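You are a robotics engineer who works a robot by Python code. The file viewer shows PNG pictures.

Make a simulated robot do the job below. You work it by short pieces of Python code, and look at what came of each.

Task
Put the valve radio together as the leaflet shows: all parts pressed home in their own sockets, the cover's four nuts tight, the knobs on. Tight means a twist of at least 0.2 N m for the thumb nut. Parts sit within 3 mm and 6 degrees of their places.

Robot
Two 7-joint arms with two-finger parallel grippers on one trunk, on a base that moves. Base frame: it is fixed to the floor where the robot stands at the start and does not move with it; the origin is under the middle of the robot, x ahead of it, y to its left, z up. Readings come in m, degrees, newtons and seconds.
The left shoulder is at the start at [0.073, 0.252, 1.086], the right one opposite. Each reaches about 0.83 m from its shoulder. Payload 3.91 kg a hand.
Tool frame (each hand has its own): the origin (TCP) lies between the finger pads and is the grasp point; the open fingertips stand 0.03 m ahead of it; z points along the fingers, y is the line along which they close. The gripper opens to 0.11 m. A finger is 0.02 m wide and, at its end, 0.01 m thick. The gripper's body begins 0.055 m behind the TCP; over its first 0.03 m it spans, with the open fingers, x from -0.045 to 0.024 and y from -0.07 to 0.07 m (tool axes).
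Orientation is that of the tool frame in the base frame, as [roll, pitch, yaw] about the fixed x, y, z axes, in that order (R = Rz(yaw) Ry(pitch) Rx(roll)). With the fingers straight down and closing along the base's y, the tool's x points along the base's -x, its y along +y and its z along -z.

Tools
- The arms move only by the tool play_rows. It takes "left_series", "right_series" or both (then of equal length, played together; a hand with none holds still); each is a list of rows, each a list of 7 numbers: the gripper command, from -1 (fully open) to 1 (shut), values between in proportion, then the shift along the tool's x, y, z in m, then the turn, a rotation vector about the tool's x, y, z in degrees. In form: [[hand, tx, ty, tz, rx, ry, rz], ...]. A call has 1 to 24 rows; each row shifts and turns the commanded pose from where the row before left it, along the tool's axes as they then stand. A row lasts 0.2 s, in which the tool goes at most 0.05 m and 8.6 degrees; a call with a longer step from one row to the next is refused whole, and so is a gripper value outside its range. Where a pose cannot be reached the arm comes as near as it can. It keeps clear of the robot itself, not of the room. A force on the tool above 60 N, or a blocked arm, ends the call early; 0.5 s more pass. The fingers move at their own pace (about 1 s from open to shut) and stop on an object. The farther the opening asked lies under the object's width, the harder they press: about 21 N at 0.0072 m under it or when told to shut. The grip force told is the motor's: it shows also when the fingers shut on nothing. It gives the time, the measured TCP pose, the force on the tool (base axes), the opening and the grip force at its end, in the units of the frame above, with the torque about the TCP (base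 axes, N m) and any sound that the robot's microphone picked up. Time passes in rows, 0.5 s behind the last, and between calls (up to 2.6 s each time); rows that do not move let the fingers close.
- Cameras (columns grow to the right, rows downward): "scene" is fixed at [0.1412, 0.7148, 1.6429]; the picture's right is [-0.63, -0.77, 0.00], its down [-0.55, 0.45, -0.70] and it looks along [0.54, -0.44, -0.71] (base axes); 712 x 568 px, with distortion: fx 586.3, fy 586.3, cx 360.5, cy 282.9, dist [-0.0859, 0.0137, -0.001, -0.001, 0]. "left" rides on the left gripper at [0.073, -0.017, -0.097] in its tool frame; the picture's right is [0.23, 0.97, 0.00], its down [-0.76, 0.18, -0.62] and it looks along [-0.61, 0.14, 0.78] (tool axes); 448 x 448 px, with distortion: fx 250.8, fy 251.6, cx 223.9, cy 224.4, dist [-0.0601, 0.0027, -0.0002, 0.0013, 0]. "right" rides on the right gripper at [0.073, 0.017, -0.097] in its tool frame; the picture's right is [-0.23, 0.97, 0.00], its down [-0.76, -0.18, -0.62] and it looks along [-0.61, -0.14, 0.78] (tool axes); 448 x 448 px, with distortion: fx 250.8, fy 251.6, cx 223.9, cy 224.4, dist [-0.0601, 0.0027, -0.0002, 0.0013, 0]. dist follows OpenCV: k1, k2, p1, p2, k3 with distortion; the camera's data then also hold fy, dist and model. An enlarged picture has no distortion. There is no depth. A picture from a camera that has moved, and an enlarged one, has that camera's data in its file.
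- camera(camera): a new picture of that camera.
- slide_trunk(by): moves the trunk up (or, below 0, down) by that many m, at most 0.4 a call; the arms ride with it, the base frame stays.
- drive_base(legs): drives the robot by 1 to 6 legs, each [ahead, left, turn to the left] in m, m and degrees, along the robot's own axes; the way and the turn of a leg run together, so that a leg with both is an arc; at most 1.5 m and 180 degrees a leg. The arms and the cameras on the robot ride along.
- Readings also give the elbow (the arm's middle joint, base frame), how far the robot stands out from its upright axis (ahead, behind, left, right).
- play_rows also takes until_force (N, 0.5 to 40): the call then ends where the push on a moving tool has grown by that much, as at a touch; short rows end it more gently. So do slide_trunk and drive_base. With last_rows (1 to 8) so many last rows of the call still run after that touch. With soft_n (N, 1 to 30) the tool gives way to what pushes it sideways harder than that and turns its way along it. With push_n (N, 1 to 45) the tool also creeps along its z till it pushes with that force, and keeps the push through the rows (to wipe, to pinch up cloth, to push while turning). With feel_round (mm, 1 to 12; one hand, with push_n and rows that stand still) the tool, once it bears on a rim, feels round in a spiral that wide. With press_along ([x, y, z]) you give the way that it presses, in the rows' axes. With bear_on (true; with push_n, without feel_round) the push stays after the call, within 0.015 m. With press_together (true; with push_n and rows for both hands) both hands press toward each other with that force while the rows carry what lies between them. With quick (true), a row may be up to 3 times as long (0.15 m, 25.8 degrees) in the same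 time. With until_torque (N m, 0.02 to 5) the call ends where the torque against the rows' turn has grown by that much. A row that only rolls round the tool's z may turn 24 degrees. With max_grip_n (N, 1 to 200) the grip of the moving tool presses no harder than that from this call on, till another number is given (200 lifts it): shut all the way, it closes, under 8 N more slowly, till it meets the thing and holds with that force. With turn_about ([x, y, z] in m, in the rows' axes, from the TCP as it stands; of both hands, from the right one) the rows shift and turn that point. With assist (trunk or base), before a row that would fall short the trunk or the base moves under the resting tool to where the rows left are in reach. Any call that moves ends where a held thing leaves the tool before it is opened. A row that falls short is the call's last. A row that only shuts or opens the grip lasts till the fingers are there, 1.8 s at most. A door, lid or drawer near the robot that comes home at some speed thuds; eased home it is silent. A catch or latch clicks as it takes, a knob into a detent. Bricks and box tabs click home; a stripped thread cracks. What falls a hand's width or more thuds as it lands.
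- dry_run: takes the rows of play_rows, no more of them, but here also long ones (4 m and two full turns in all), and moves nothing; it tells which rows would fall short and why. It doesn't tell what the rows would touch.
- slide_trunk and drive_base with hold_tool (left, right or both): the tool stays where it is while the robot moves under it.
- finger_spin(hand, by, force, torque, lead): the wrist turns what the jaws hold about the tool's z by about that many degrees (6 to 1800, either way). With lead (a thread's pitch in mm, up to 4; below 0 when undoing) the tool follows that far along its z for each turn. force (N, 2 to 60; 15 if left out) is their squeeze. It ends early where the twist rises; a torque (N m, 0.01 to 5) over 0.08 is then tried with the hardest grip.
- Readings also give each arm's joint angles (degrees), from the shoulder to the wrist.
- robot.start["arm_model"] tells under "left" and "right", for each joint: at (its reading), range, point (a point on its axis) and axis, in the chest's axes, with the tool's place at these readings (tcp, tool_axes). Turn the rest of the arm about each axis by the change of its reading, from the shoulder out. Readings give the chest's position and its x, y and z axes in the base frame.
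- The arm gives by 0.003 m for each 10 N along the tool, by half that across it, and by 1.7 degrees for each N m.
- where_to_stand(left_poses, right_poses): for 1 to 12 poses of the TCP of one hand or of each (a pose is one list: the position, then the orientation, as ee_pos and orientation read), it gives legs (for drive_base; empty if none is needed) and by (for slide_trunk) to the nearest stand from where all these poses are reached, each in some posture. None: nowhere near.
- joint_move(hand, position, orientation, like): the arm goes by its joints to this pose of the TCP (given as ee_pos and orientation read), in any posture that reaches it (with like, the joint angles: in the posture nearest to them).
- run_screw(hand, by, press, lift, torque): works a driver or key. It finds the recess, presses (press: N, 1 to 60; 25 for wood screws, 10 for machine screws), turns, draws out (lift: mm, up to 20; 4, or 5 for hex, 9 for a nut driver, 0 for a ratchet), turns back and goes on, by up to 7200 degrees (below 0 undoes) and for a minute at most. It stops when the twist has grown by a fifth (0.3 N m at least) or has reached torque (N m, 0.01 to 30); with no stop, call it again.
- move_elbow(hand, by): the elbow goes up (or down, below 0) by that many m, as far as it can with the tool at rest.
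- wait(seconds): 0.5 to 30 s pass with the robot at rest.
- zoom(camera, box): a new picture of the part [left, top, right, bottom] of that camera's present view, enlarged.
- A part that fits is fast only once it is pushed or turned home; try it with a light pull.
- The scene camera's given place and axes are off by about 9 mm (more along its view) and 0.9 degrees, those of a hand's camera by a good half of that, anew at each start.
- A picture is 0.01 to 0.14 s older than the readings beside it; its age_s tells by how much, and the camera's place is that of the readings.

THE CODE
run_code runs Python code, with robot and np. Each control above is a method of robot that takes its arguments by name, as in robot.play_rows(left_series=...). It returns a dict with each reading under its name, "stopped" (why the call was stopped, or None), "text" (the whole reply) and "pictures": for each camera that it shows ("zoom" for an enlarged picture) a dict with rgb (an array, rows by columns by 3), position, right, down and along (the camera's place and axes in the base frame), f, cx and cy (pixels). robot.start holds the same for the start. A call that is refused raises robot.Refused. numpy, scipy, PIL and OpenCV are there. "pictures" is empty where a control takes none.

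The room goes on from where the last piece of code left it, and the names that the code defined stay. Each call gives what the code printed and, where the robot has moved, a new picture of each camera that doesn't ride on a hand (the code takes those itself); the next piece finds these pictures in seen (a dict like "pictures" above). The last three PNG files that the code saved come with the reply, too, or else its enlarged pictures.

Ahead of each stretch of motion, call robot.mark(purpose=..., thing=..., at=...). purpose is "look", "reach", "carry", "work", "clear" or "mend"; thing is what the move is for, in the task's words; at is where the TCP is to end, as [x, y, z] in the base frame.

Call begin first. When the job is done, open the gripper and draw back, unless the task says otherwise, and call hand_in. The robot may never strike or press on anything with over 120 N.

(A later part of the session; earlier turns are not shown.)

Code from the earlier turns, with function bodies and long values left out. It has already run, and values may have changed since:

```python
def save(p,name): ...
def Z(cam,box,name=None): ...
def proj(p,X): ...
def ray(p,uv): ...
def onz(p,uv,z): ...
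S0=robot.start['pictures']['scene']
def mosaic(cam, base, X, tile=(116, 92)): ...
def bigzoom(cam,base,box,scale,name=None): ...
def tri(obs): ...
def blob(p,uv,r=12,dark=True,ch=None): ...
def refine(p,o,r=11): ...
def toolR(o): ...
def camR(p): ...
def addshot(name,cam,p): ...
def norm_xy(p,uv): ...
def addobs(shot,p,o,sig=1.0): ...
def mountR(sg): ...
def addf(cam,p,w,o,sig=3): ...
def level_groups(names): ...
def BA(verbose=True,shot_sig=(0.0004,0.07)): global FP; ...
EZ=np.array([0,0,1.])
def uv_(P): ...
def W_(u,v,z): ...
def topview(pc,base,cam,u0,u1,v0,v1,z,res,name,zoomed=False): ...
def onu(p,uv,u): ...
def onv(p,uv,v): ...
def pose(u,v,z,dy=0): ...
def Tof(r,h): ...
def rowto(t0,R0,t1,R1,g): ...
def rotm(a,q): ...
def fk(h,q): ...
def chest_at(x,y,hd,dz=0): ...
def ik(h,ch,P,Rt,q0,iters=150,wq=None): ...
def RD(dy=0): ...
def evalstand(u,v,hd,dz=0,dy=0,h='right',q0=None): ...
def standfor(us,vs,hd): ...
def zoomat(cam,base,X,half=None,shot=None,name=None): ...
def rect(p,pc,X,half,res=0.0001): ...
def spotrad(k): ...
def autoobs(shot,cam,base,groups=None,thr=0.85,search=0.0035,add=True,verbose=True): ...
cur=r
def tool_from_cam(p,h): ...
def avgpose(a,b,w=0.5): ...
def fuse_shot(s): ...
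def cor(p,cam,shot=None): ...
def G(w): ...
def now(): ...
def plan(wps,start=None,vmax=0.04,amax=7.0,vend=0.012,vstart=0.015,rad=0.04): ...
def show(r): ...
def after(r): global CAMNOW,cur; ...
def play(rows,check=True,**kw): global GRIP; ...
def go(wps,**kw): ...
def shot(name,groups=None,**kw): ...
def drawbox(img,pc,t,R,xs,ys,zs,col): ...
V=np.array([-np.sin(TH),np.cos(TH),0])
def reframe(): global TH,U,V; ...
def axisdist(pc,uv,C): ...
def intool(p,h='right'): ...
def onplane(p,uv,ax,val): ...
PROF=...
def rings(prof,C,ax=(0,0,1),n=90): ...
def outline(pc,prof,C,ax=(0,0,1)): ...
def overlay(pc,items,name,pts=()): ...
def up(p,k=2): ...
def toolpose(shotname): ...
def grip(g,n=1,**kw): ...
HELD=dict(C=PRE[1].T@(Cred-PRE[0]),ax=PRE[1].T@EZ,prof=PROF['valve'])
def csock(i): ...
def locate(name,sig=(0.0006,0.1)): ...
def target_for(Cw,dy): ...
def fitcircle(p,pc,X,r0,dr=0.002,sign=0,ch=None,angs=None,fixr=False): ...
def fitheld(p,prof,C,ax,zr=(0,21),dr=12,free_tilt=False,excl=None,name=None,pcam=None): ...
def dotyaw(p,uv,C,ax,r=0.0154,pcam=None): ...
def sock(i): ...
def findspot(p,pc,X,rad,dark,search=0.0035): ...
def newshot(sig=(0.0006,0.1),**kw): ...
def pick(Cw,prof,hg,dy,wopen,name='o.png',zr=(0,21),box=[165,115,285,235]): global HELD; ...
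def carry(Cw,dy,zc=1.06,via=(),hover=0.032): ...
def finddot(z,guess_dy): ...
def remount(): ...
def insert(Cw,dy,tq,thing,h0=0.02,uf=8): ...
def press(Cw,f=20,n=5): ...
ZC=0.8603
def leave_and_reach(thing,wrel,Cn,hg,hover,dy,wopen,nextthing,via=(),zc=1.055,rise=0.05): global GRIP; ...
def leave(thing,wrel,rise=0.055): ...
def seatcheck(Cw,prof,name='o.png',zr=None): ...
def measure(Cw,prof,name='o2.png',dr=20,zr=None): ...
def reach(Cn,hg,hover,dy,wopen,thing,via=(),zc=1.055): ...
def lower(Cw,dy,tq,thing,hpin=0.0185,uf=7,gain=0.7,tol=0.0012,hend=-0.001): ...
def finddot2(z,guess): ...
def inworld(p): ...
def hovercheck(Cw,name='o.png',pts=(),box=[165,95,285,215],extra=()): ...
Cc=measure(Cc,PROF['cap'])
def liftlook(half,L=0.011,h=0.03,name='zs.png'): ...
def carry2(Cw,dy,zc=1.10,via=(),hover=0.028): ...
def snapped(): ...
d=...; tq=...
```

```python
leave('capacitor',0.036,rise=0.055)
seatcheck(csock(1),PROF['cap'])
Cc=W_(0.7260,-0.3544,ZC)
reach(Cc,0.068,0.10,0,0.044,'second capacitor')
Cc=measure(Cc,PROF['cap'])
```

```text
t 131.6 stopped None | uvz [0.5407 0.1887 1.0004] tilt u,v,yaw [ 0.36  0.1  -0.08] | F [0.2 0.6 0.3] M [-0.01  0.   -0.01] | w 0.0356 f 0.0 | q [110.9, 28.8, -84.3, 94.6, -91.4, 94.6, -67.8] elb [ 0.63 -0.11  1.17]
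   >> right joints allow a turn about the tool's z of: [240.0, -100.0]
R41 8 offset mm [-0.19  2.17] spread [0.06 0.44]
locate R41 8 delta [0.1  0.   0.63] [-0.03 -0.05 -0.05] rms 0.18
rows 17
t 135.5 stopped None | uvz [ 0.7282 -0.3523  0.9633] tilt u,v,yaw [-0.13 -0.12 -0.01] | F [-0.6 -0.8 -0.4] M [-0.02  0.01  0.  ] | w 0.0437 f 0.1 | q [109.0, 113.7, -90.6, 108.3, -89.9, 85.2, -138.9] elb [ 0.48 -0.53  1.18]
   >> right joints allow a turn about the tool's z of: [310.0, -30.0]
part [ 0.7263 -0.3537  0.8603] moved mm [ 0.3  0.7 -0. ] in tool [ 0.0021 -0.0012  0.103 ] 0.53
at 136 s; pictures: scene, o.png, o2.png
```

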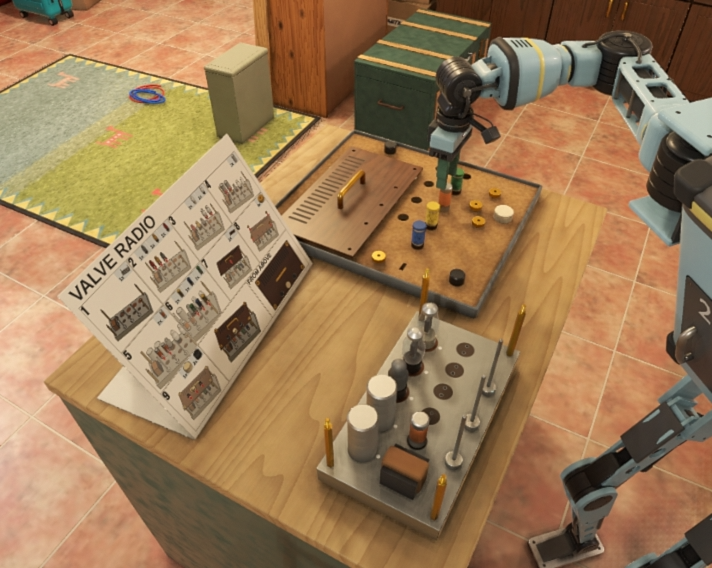

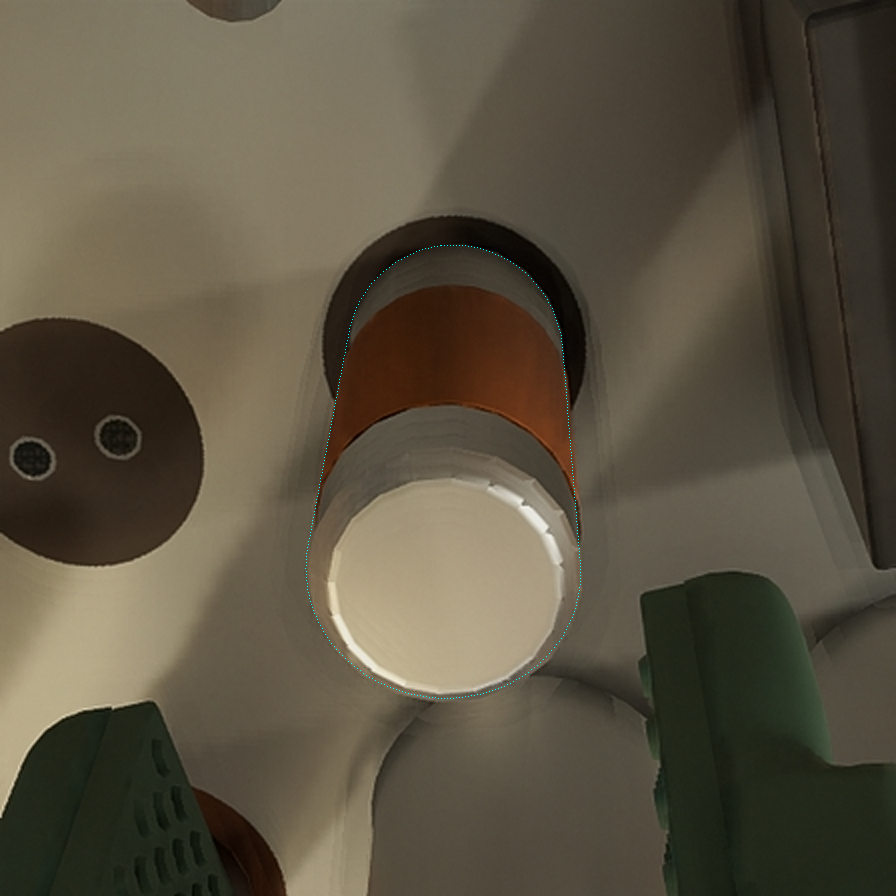

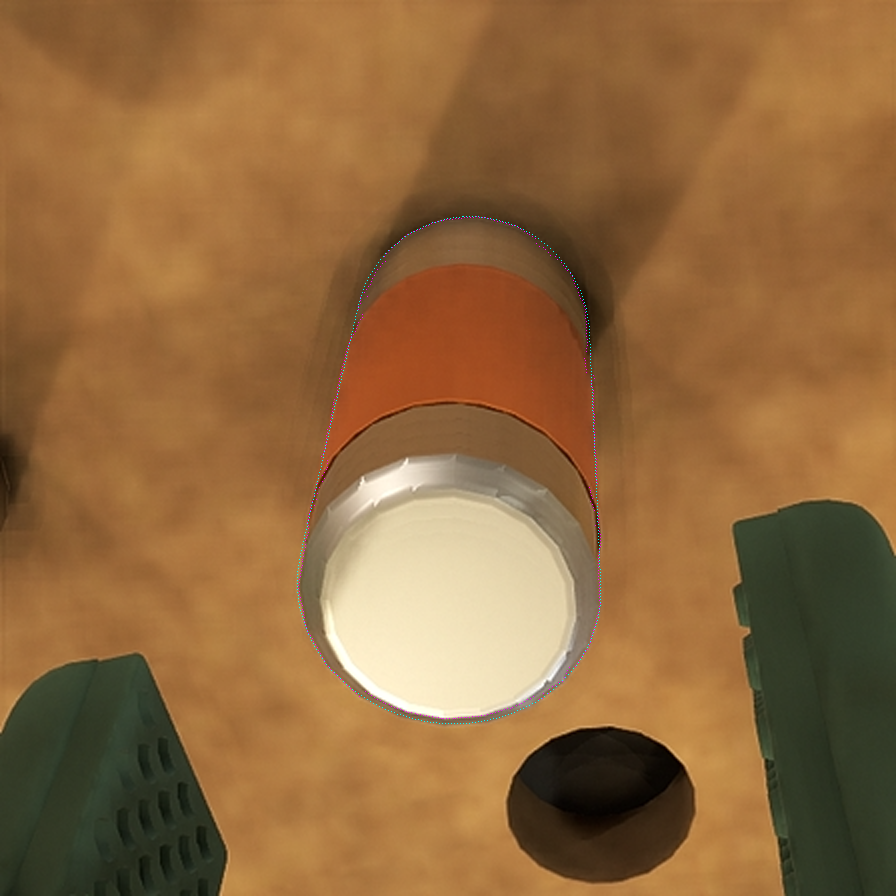

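```python
z=pick(Cc,PROF['cap'],0.068,0,0.042,zr=(0,35),name='o2.png')
assert 0.022<cur['right_gripper_width']<0.027
robot.mark(purpose='carry',thing='second capacitor',at=[float(x) for x in csock(2)+EZ*0.068])
play(carry(csock(2),0,zc=1.10,hover=0.028))
tq,z=hovercheck(csock(2),pts=['c2l','c2r'])
```

```text
t 137.3 stopped None | uvz [ 0.7257 -0.3545  0.9274] tilt u,v,yaw [-0.14 -0.06 -0.02] | F [ 0.2 -0.4  0. ] M [-0.02  0.01 -0.03] | w 0.0238 f 21.1 | q [108.5, 113.4, -96.4, 108.1, -91.6, 79.2, -138.9] elb [ 0.48 -0.53  1.18]
   >> right joints allow a turn about the tool's z of: [310.0, -30.0]
held [-0.0006  0.0009  0.0671] [-0.0006  0.0001  0.0671] 0.79
rows 21
t 141.9 stopped None | uvz [0.5383 0.1403 0.9759] tilt u,v,yaw [-0.19 -0.01 -0.01] | F [-0.5 -0.6 -0.7] M [ 0.    0.01 -0.02] | w 0.0239 f 21.0 | q [109.4, 36.4, -87.7, 105.2, -92.4, 91.1, -64.9] elb [ 0.64 -0.15  1.16]
   >> right joints allow a turn about the tool's z of: [230.0, -100.0]
R42 6 offset mm [ 0.03 -1.76] spread [0.06 0.22]
locate R42 6 delta [ 0.45  0.44 -0.23] [ 0.1   0.01 -0.04] rms 0.24
held [-0.0006  0.0001  0.0671] [-0.0006  0.0001  0.0671] 0.86
base rel socket mm [-1.6 -1.3 28.8] axis [ 0.01 -0.05]
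at 142 s; pictures: scene, o2.png, o.png
```

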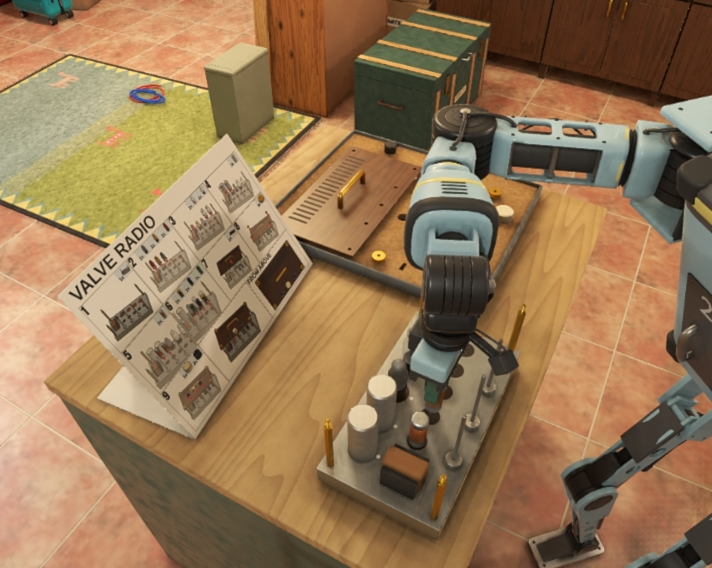

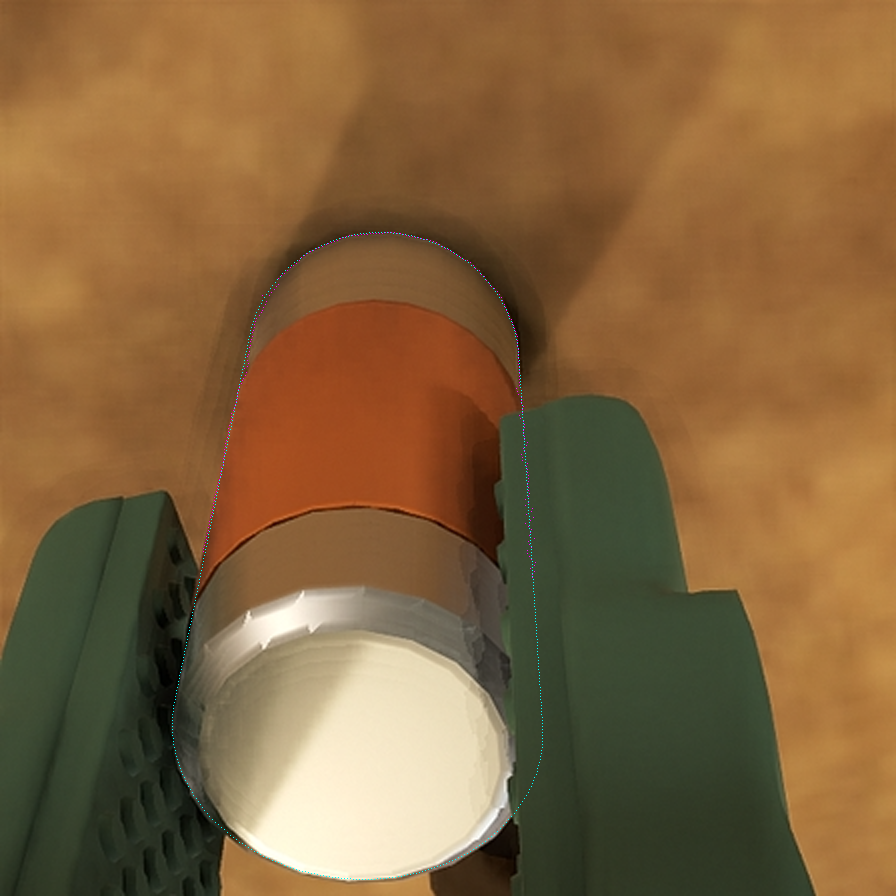

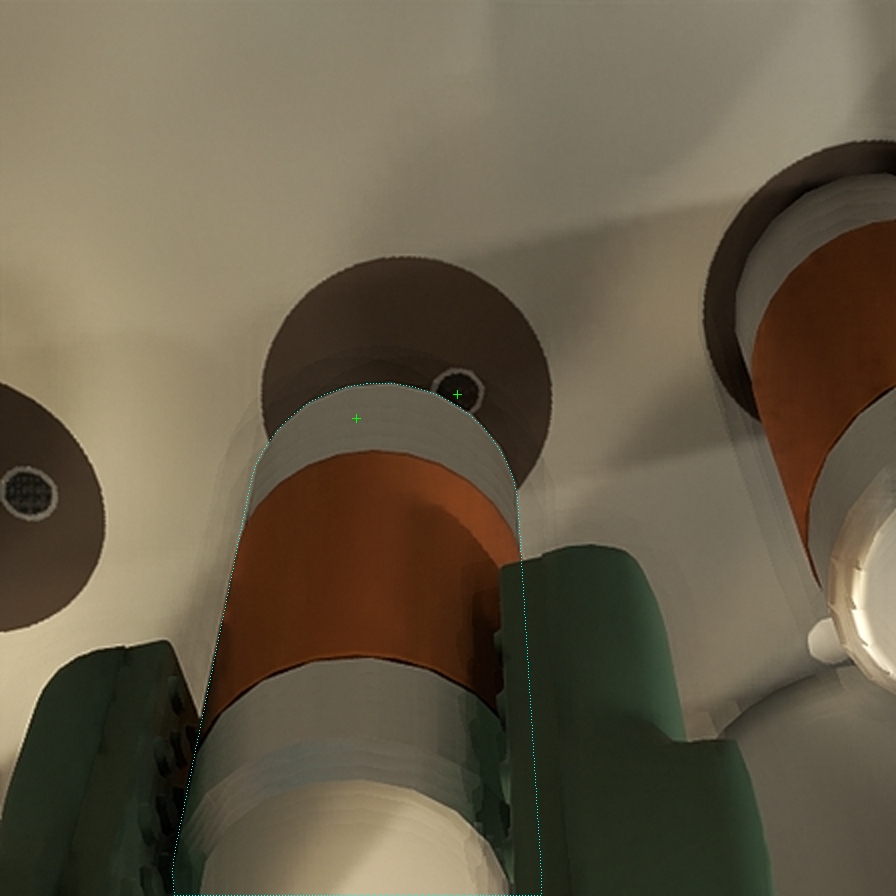

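```python
tq,d=lower(csock(2),0,tq,'second capacitor')
if d[2]<11 and not snapped(): tq,d=press(csock(2),n=5)
```

```text
t 142.9 stopped None | uvz [0.5413 0.1431 0.9664] tilt u,v,yaw [-0.12 -0.02 -0.02] | F [-0.2  0.3  0. ] M [-0.02 -0.    0.01] | w 0.0239 f 20.3 | q [108.6, 36.2, -88.2, 104.5, -93.3, 90.4, -65.4] elb [ 0.64 -0.15  1.16]
   >> right joints allow a turn about the tool's z of: [240.0, -100.0]
locate R43 6 delta [-0.25 -0.04  0.17] [-0.01  0.01 -0.06] rms 0.19
  base rel socket [ 0.6  0.8 19.7]
t 144.4 stopped stopped in row 5 (right hand): the force on the tool changed by as much as was asked; the commanded pose now lies on the row's line, as far along as the tool got | uvz [0.5405 0.1422 0.9526] tilt u,v,yaw [-0.09 -0.04  0.31] | F [-0.1  0.9 -2.3] M [ 0.01 -0.01 -0.05] | w 0.0239 f 21.4 | q [107.2, 36.2, -88.8, 104.5, -94.8, 89.3, -65.7] elb [ 0.64 -0.15  1.15]
   >> right joints allow a turn about the tool's z of: [240.0, -100.0] / stopped in row 5 (right hand): the force on the tool changed by as much as was asked; the commanded pose now lies on the row's line, as far along as the tool got
locate R44 5 delta [-0.2   0.25  0.05] [ 0.01  0.02 -0.03] rms 0.15
  base rel socket [-0.2  0.3  5.8]
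t 145.6 stopped None | uvz [0.5405 0.1418 0.9472] tilt u,v,yaw [ 0.04 -0.14  0.42] | F [ 0.4 -2.7 17.9] M [-0.13  0.02 -0.05] | w 0.0239 f 21.1 | q [106.6, 36.0, -89.0, 104.1, -95.5, 88.8, -65.9] elb [ 0.64 -0.15  1.14]
   >> right joints allow a turn about the tool's z of: [240.0, -100.0] / heard: snap
R45 4 offset mm [ 0.63 -0.53] spread [0.02 0.04]
locate R45 4 delta [-0.23  0.67  0.15] [-0.01  0.04 -0.06] rms 0.18
base rel socket [-0.2  0.4  0.5]
at 146 s; pictures: scene, o.png
```

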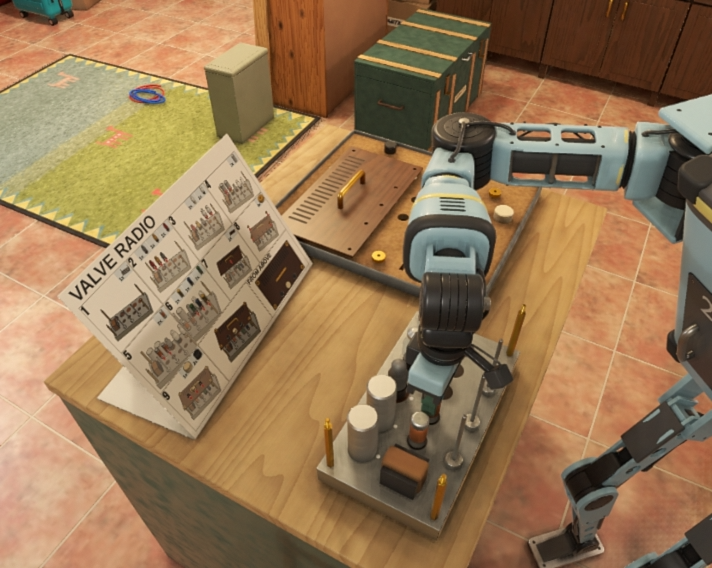

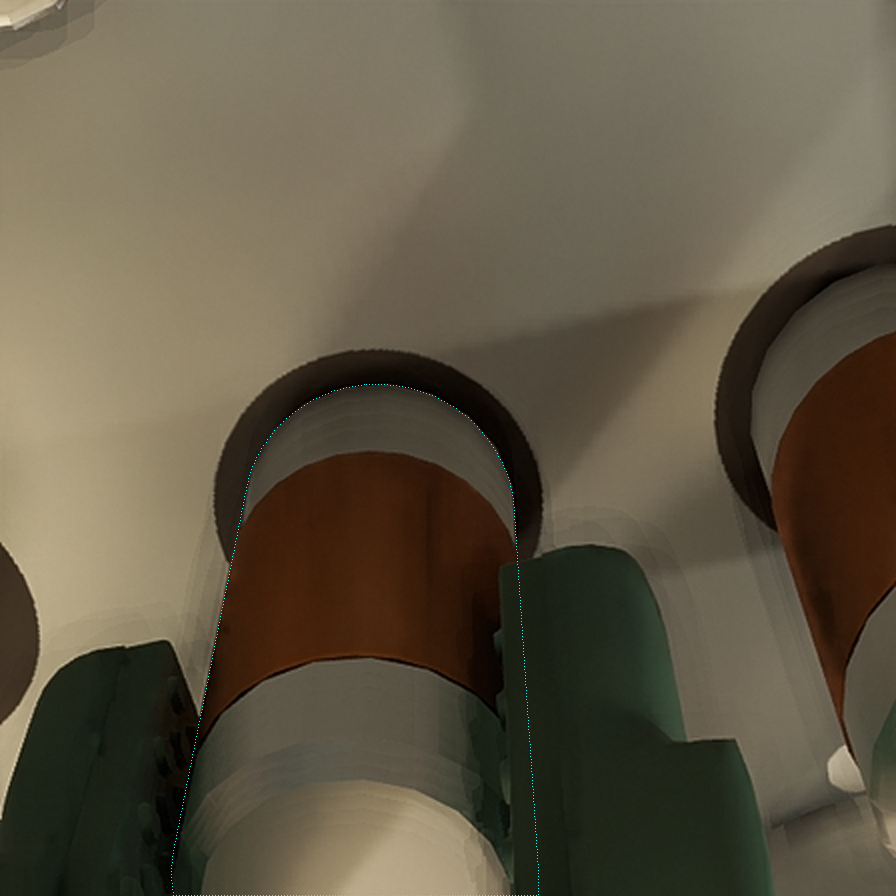

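```python
PROF['coil']=[(0,12.3),(1,12.6),(9,12.6),(10,12.2),(12,12.8),(46,12.8),(48,13.2),(53.3,13.2),(54,12.7)]
leave('second capacitor',0.036,rise=0.055)
seatcheck(csock(2),PROF['cap'])
Cc=W_(0.7262,-0.4222,ZC)
reach(Cc,0.064,0.095,0,0.045,'green coil')
Cc=measure(Cc,PROF['coil'])
```

```text
t 147.0 stopped None | uvz [0.5408 0.1423 0.9992] tilt u,v,yaw [ 0.13 -0.1   0.43] | F [ 0.2  0.4 -0.1] M [ 0.02  0.   -0.01] | w 0.0354 f 0.1 | q [110.9, 36.2, -85.6, 104.8, -90.7, 93.6, -65.5] elb [ 0.64 -0.15  1.17]
   >> right joints allow a turn about the tool's z of: [230.0, -100.0]
R46 5 offset mm [ 0.81 -1.09] spread [0.03 0.1 ]
locate R46 5 delta [-0.22  0.26 -0.45] [ 0.04  0.06 -0.02] rms 0.19
rows 18
t 151.0 stopped None | uvz [ 0.7245 -0.423   0.9545] tilt u,v,yaw [-0.06  0.14 -0.07] | F [ 0.1  0.4 -0.4] M [-0.04  0.03 -0.01] | w 0.0436 f 0.0 | q [111.2, 119.6, -94.8, 102.6, -90.7, 84.1, -150.5] elb [ 0.45 -0.54  1.18]
   >> right joints allow a turn about the tool's z of: [320.0, -20.0]
part [ 0.7263 -0.4222  0.8603] moved mm [ 0.1 -0.  -0. ] in tool [-0.002   0.0009  0.0942] 0.56
at 151 s; pictures: scene, o.png, o2.png
```

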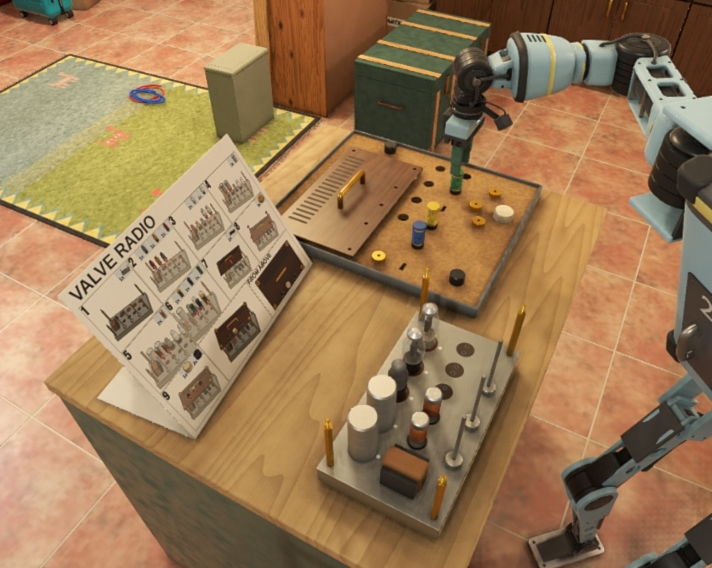

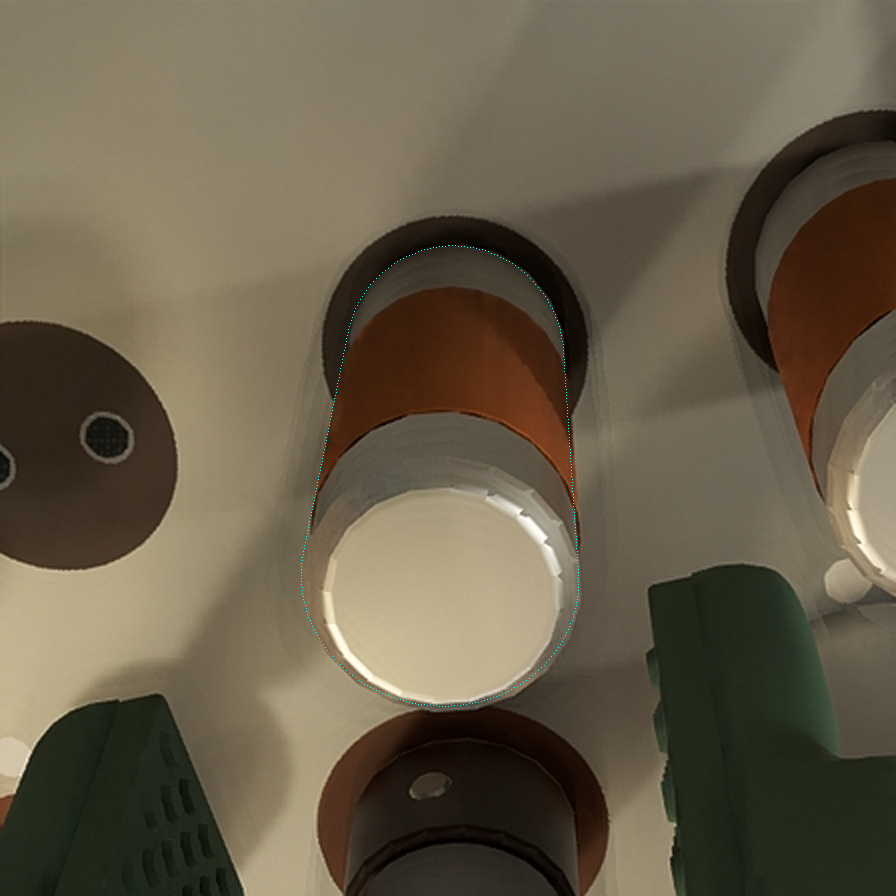

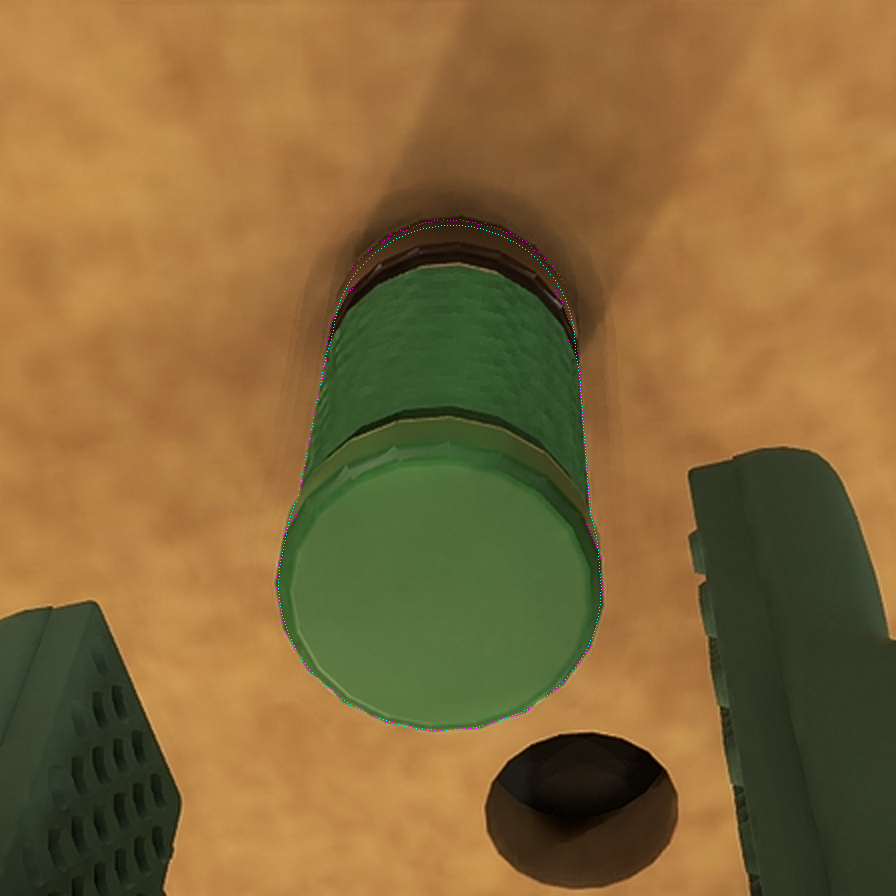

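```python
PROF['coil']=[(0,13.0),(0.7,13.35),(8,13.35),(9,12.4),(12,12.9),(46,12.9),(48,13.35),(53.3,13.35),(54,12.7)]
Cc=measure(Cc,PROF['coil'],dr=10)
z=pick(Cc,PROF['coil'],0.064,0,0.043,zr=(0,25),name='o2.png')
assert 0.022<cur['right_gripper_width']<0.028
robot.mark(purpose='carry',thing='green coil',at=[float(x) for x in csock(3)+EZ*0.064])
p,pc,B=liftlook(0.0075,0.013)
```

```text
part [ 0.7262 -0.4222  0.8603] moved mm [-0.  0.  0.] in tool [-0.002   0.0009  0.0942] 0.59
t 152.7 stopped None | uvz [ 0.7255 -0.4221  0.9256] tilt u,v,yaw [-0.16  0.09 -0.07] | F [ 0.2 -0.4  0. ] M [-0.03 -0.01  0.  ] | w 0.0256 f 21.4 | q [111.0, 119.0, -98.2, 102.0, -91.1, 79.9, -150.5] elb [ 0.45 -0.54  1.17]
   >> right joints allow a turn about the tool's z of: [320.0, -20.0]
held [-0.0009  0.      0.0653] [-0.001  -0.      0.0653] 0.65
t 153.7 stopped None | uvz [ 0.7257 -0.4216  0.9566] tilt u,v,yaw [-0.08  0.07 -0.12] | F [ 0.   1.1 -0.6] M [ 0.01 -0.    0.  ] | w 0.0256 f 21.0 | q [112.1, 119.6, -93.9, 102.8, -90.6, 85.5, -150.4] elb [ 0.44 -0.55  1.17]
   >> right joints allow a turn about the tool's z of: [320.0, -20.0]
at 154 s; pictures: scene, o2.png, zs.png
```

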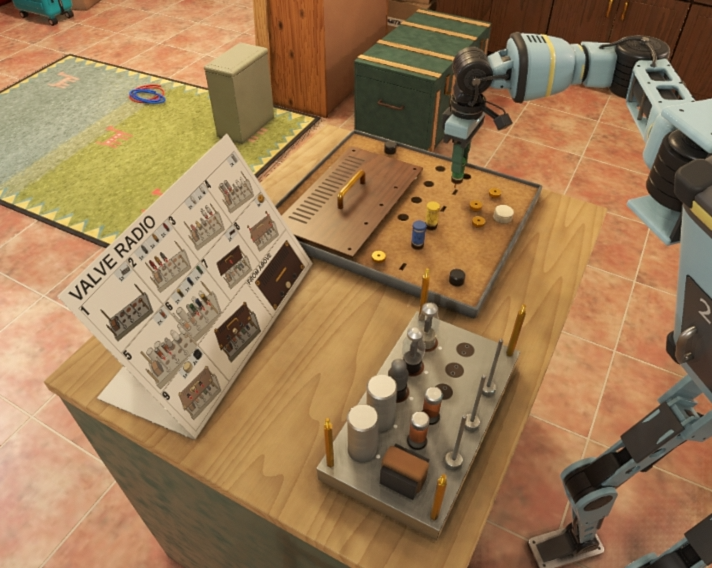

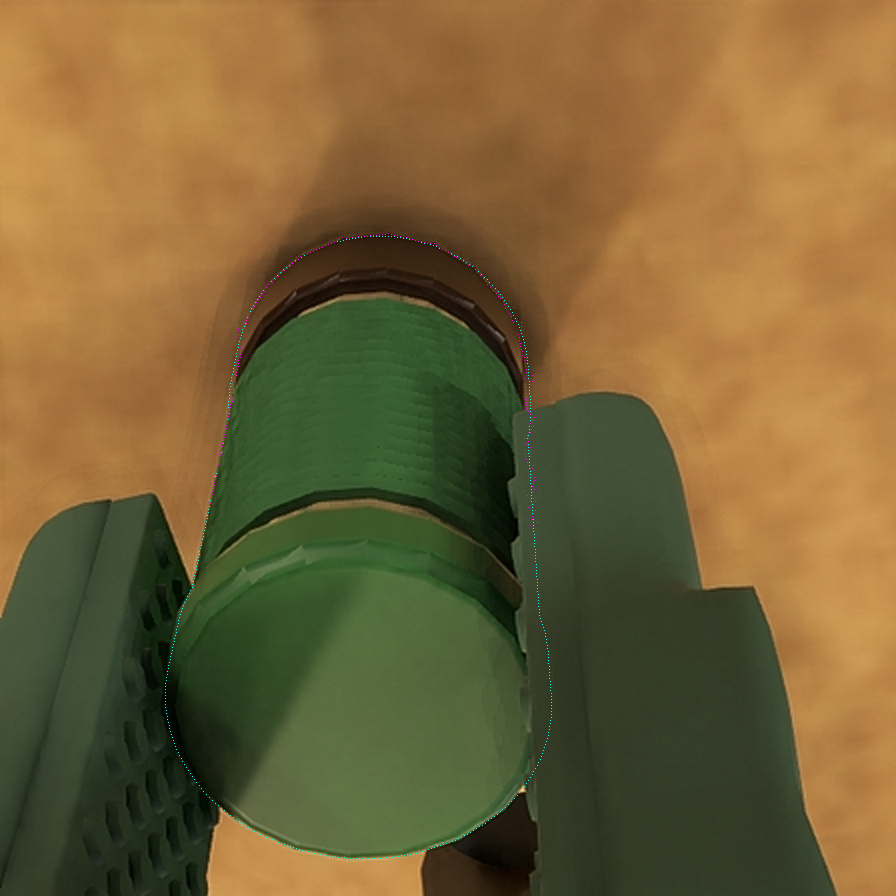

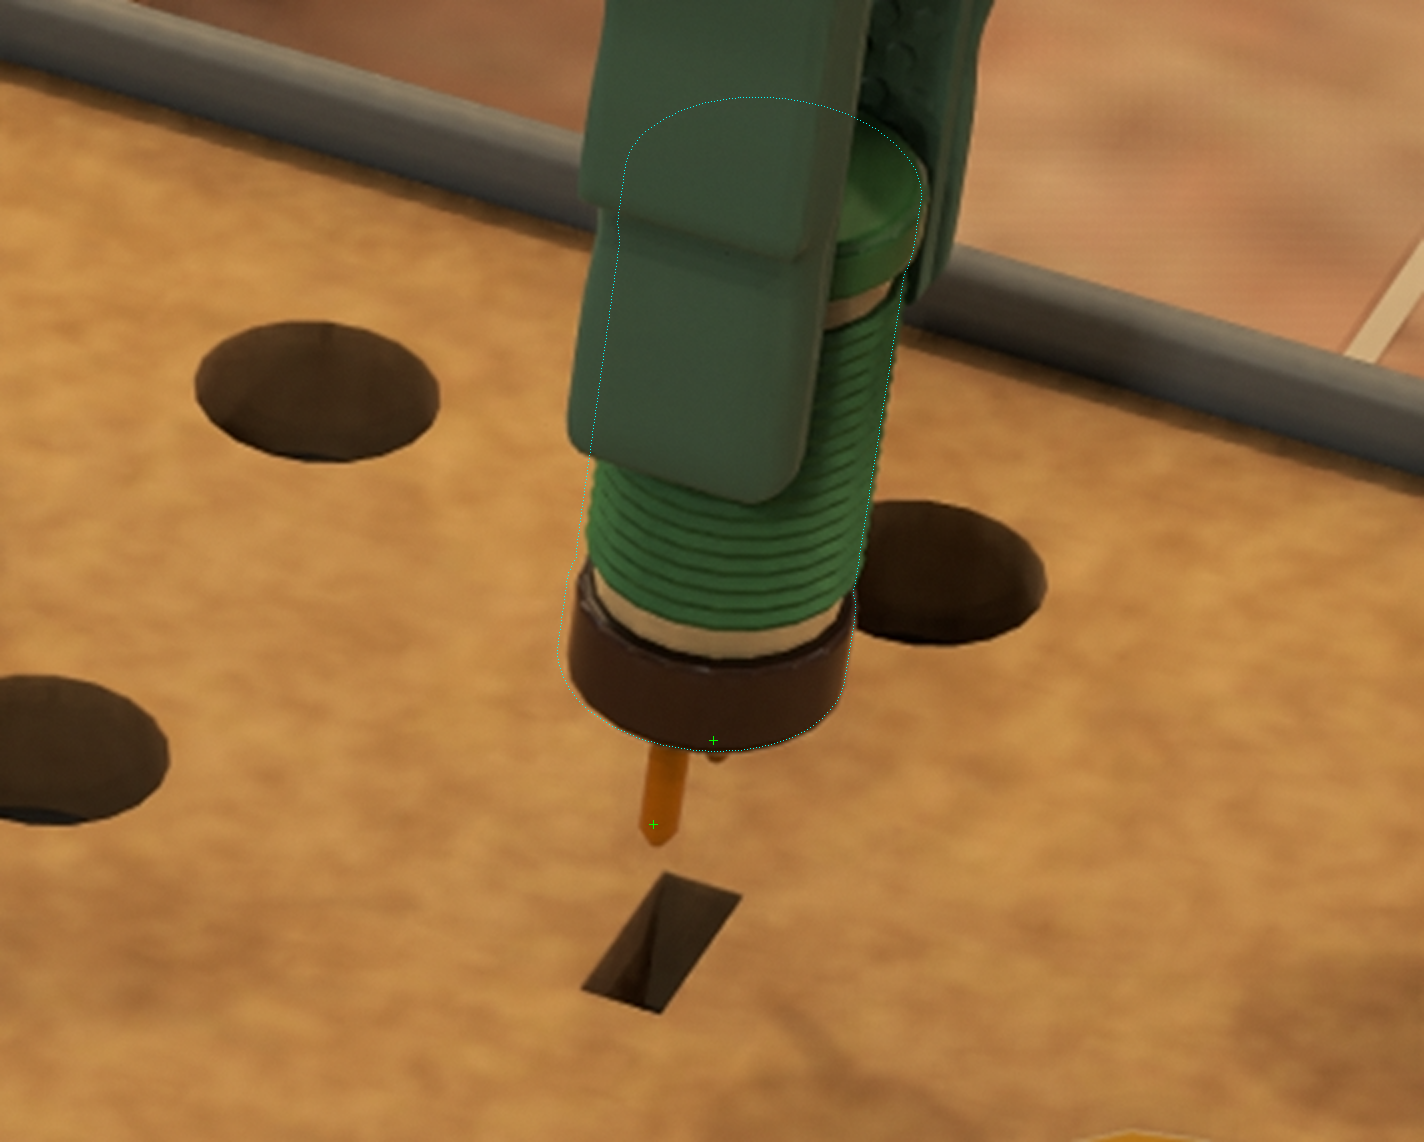

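```python
play(carry2(csock(3),0,hover=0.029))
tq,z=hovercheck(csock(3),pts=['c3l','c3r'])
```

```text
rows 19
t 157.9 stopped None | uvz [0.5391 0.0929 0.9728] tilt u,v,yaw [-0.14  0.1  -0.06] | F [ 0.8  0.2 -0.7] M [-0.02 -0.02  0.01] | w 0.0256 f 20.9 | q [109.0, 44.5, -85.9, 115.3, -92.3, 92.4, -62.9] elb [ 0.65 -0.19  1.15]
   >> right joints allow a turn about the tool's z of: [230.0, -110.0]
R47 6 offset mm [0.6  1.49] spread [0.34 0.45]
locate R47 6 delta [-0.29 -1.15  0.78] [ 0.   -0.02 -0.12] rms 0.45
held [-0.001  -0.      0.0653] [-0.0007  0.0001  0.0653] 0.62
base rel socket mm [-1.6 -0.5 28.5] axis [-0.01 -0.01]
at 158 s; pictures: scene, o.png
```

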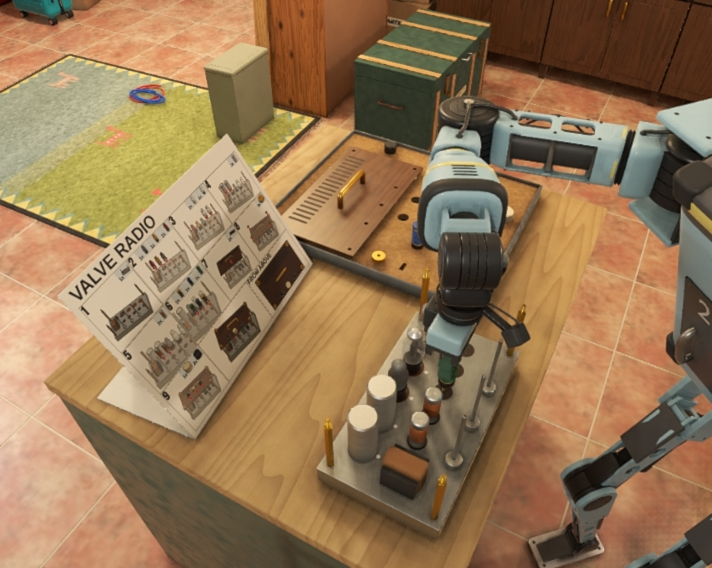

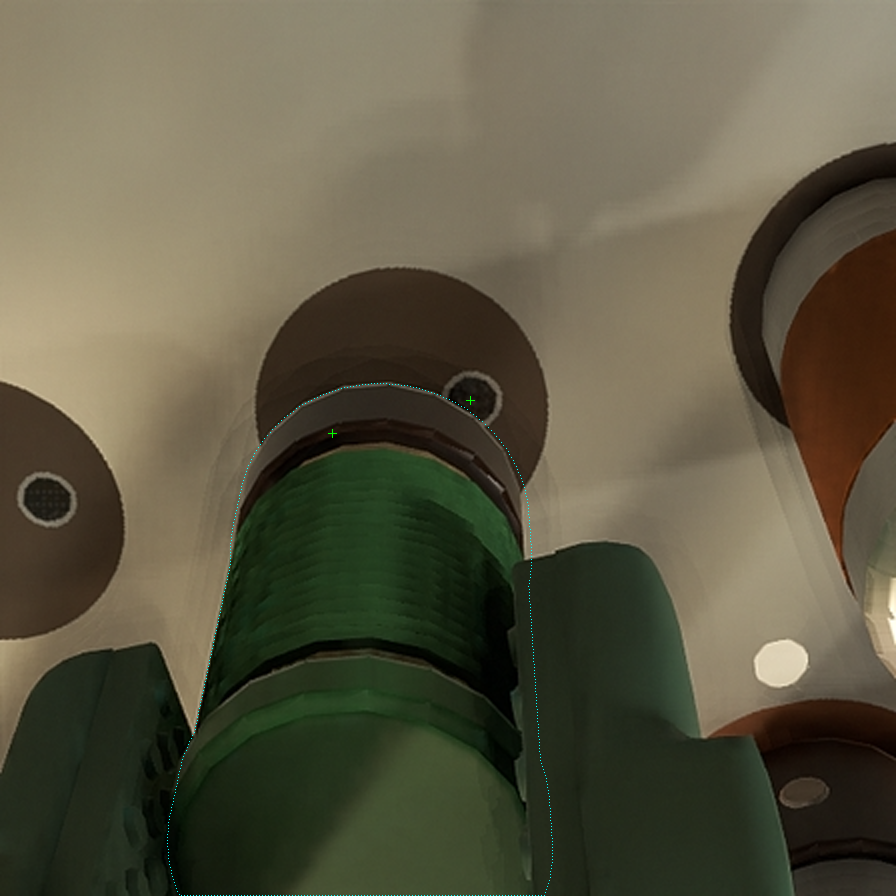

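```python
HELD['C']=np.array([-0.0009,0,0.0653])
tq,d=lower(csock(3),0,tq,'green coil',hpin=0.0195)
if d[2]<11 and not snapped(): tq,d=press(csock(3),n=6)
```

```text
t 158.9 stopped None | uvz [0.5414 0.0923 0.9648] tilt u,v,yaw [-0.12  0.07 -0.09] | F [ 0.2 -1.5 -0.2] M [ 0.01 -0.   -0.01] | w 0.0256 f 21.3 | q [108.1, 44.6, -86.3, 115.0, -93.3, 91.6, -63.4] elb [ 0.65 -0.19  1.15]
   >> right joints allow a turn about the tool's z of: [230.0, -100.0]
locate R48 5 delta [-0.38 -0.21  0.35] [ 0.03  0.02 -0.06] rms 0.26
  base rel socket [ 0.8 -0.1 20. ]
t 160.3 stopped None | uvz [0.5404 0.092  0.9463] tilt u,v,yaw [-0.12 -0.03  0.37] | F [0.8 0.6 4.8] M [-0.01 -0.03 -0.04] | w 0.0256 f 20.8 | q [106.2, 44.5, -87.3, 114.8, -95.6, 90.0, -63.9] elb [ 0.65 -0.2   1.14]
   >> right joints allow a turn about the tool's z of: [230.0, -100.0] / heard: snap
locate R49 5 delta [-0.18  0.07  0.33] [ 0.13  0.02 -0.03] rms 0.38
  base rel socket [0.3 0.2 1.5]
at 160 s; pictures: scene, 1144_zoom.png, 1145_zoom.png, 1146_zoom.png
```

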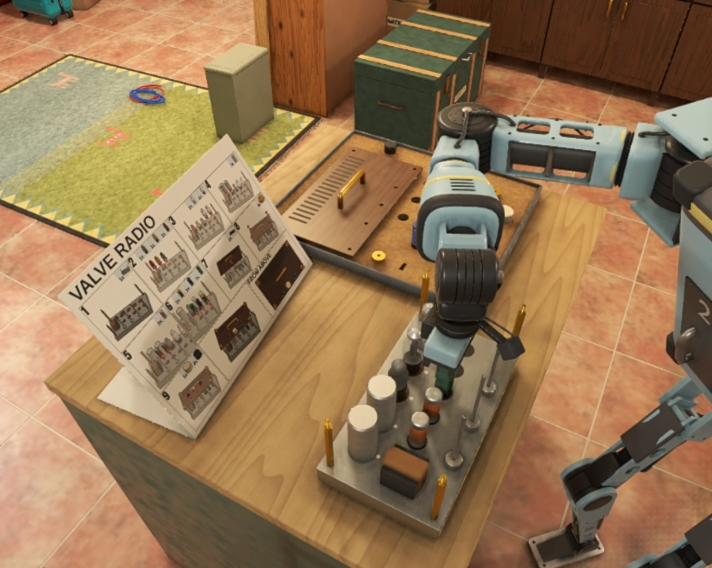

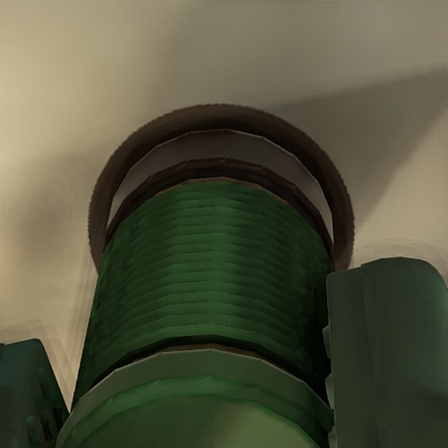

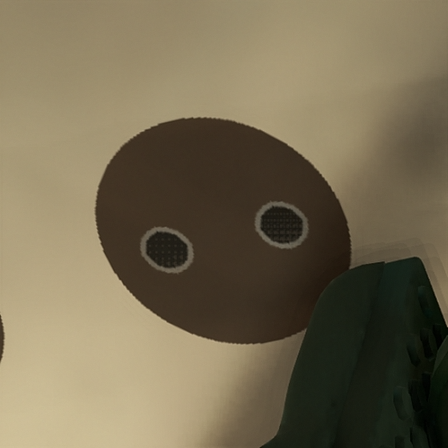

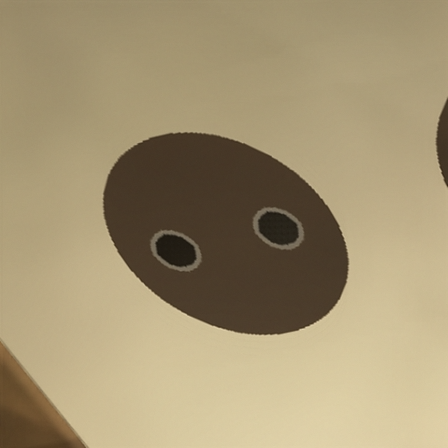

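```python
tq,d=press(csock(3),f=16,n=3)
```

```text
t 161.1 stopped None | uvz [0.5402 0.0919 0.9461] tilt u,v,yaw [ 0.03 -0.14  0.34] | F [ 2.   0.6 15.6] M [-0.12  0.02 -0.05] | w 0.0256 f 21.2 | q [106.1, 44.5, -87.3, 114.8, -95.8, 90.0, -63.9] elb [ 0.65 -0.2   1.14]
   >> right joints allow a turn about the tool's z of: [240.0, -100.0]
R50 5 offset mm [ 0.36 -0.79] spread [0.11 0.07]
locate R50 5 delta [-0.28 -0.11  0.47] [ 0.16 -0.03  0.02] rms 0.3
base rel socket [0.3 0.2 1.5]
at 161 s; pictures: scene, o.png
```

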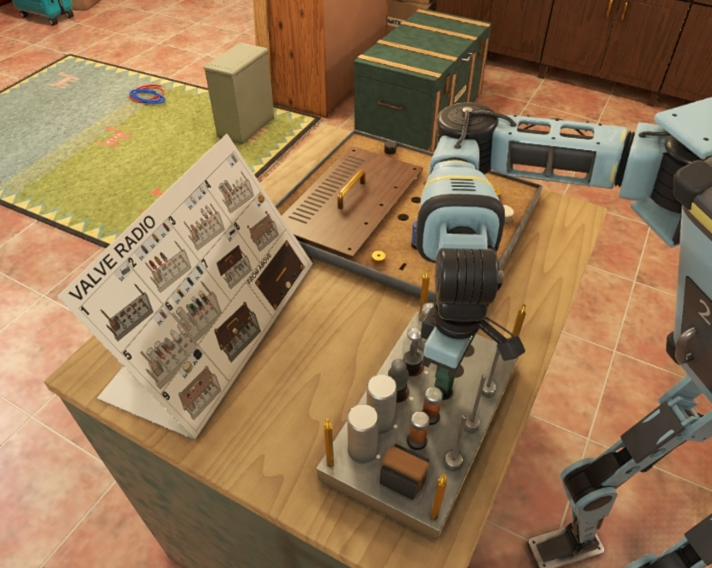

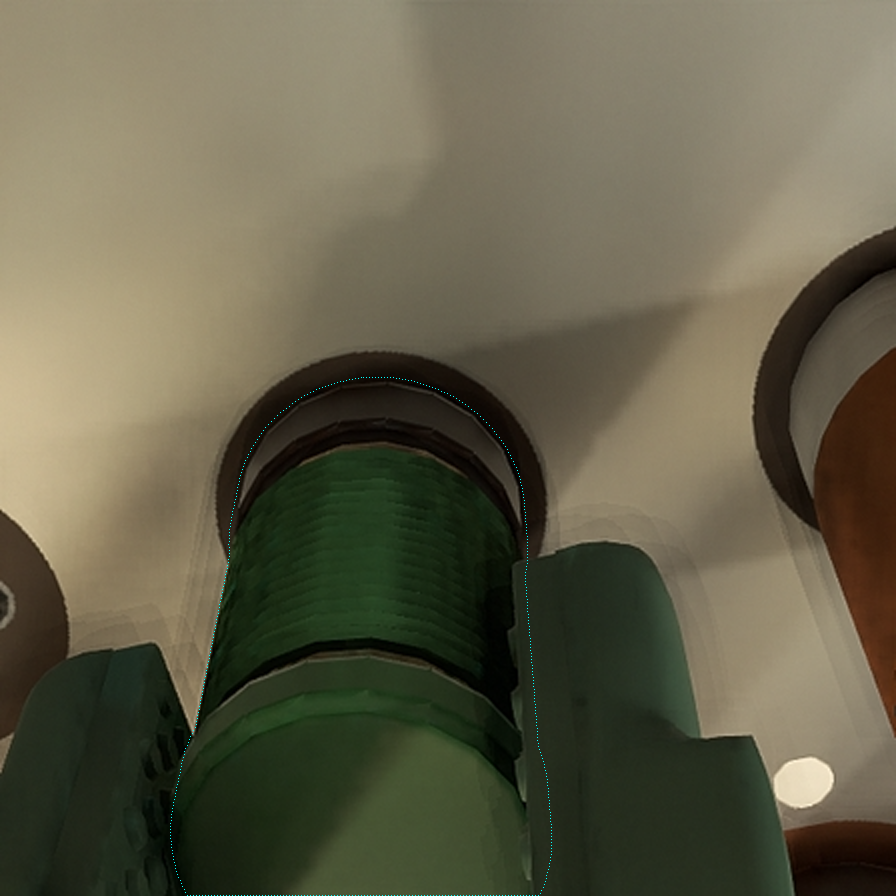

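```python
leave('green coil',0.038,rise=0.058)
seatcheck(csock(3),PROF['coil'])
Cc=W_(0.7258,-0.2186,ZC)
reach(Cc,0.064,0.095,0,0.045,'blue coil',zc=1.06)
Cc=measure(Cc,PROF['coil'])
```

```text
t 162.6 stopped None | uvz [0.5398 0.092  1.0033] tilt u,v,yaw [-0.38 -0.36  0.43] | F [ 0.4  0.5 -0.4] M [-0.04 -0.02 -0.01] | w 0.0379 f 0.0 | q [111.1, 44.2, -83.2, 115.3, -89.3, 95.9, -63.0] elb [ 0.65 -0.19  1.16]
   >> right joints allow a turn about the tool's z of: [230.0, -100.0]
R51 4 offset mm [1.18 0.54] spread [0.04 0.05]
locate R51 4 delta [-0.36 -0.54 -0.21] [-0.04  0.03 -0.04] rms 0.22
rows 13
t 165.6 stopped None | uvz [ 0.7242 -0.2179  0.9536] tilt u,v,yaw [0.35 0.27 0.1 ] | F [-0.3  0.8 -0.7] M [0.   0.01 0.02] | w 0.0445 f 0.0 | q [98.9, 97.5, -81.1, 112.6, -90.0, 83.9, -118.5] elb [ 0.56 -0.47  1.18]
   >> right joints allow a turn about the tool's z of: [290.0, -50.0]
part [ 0.7254 -0.2181  0.8603] moved mm [-0.4  0.5  0. ] in tool [-0.0016 -0.0008  0.0933] 0.74
at 166 s; pictures: scene, o.png, o2.png
```

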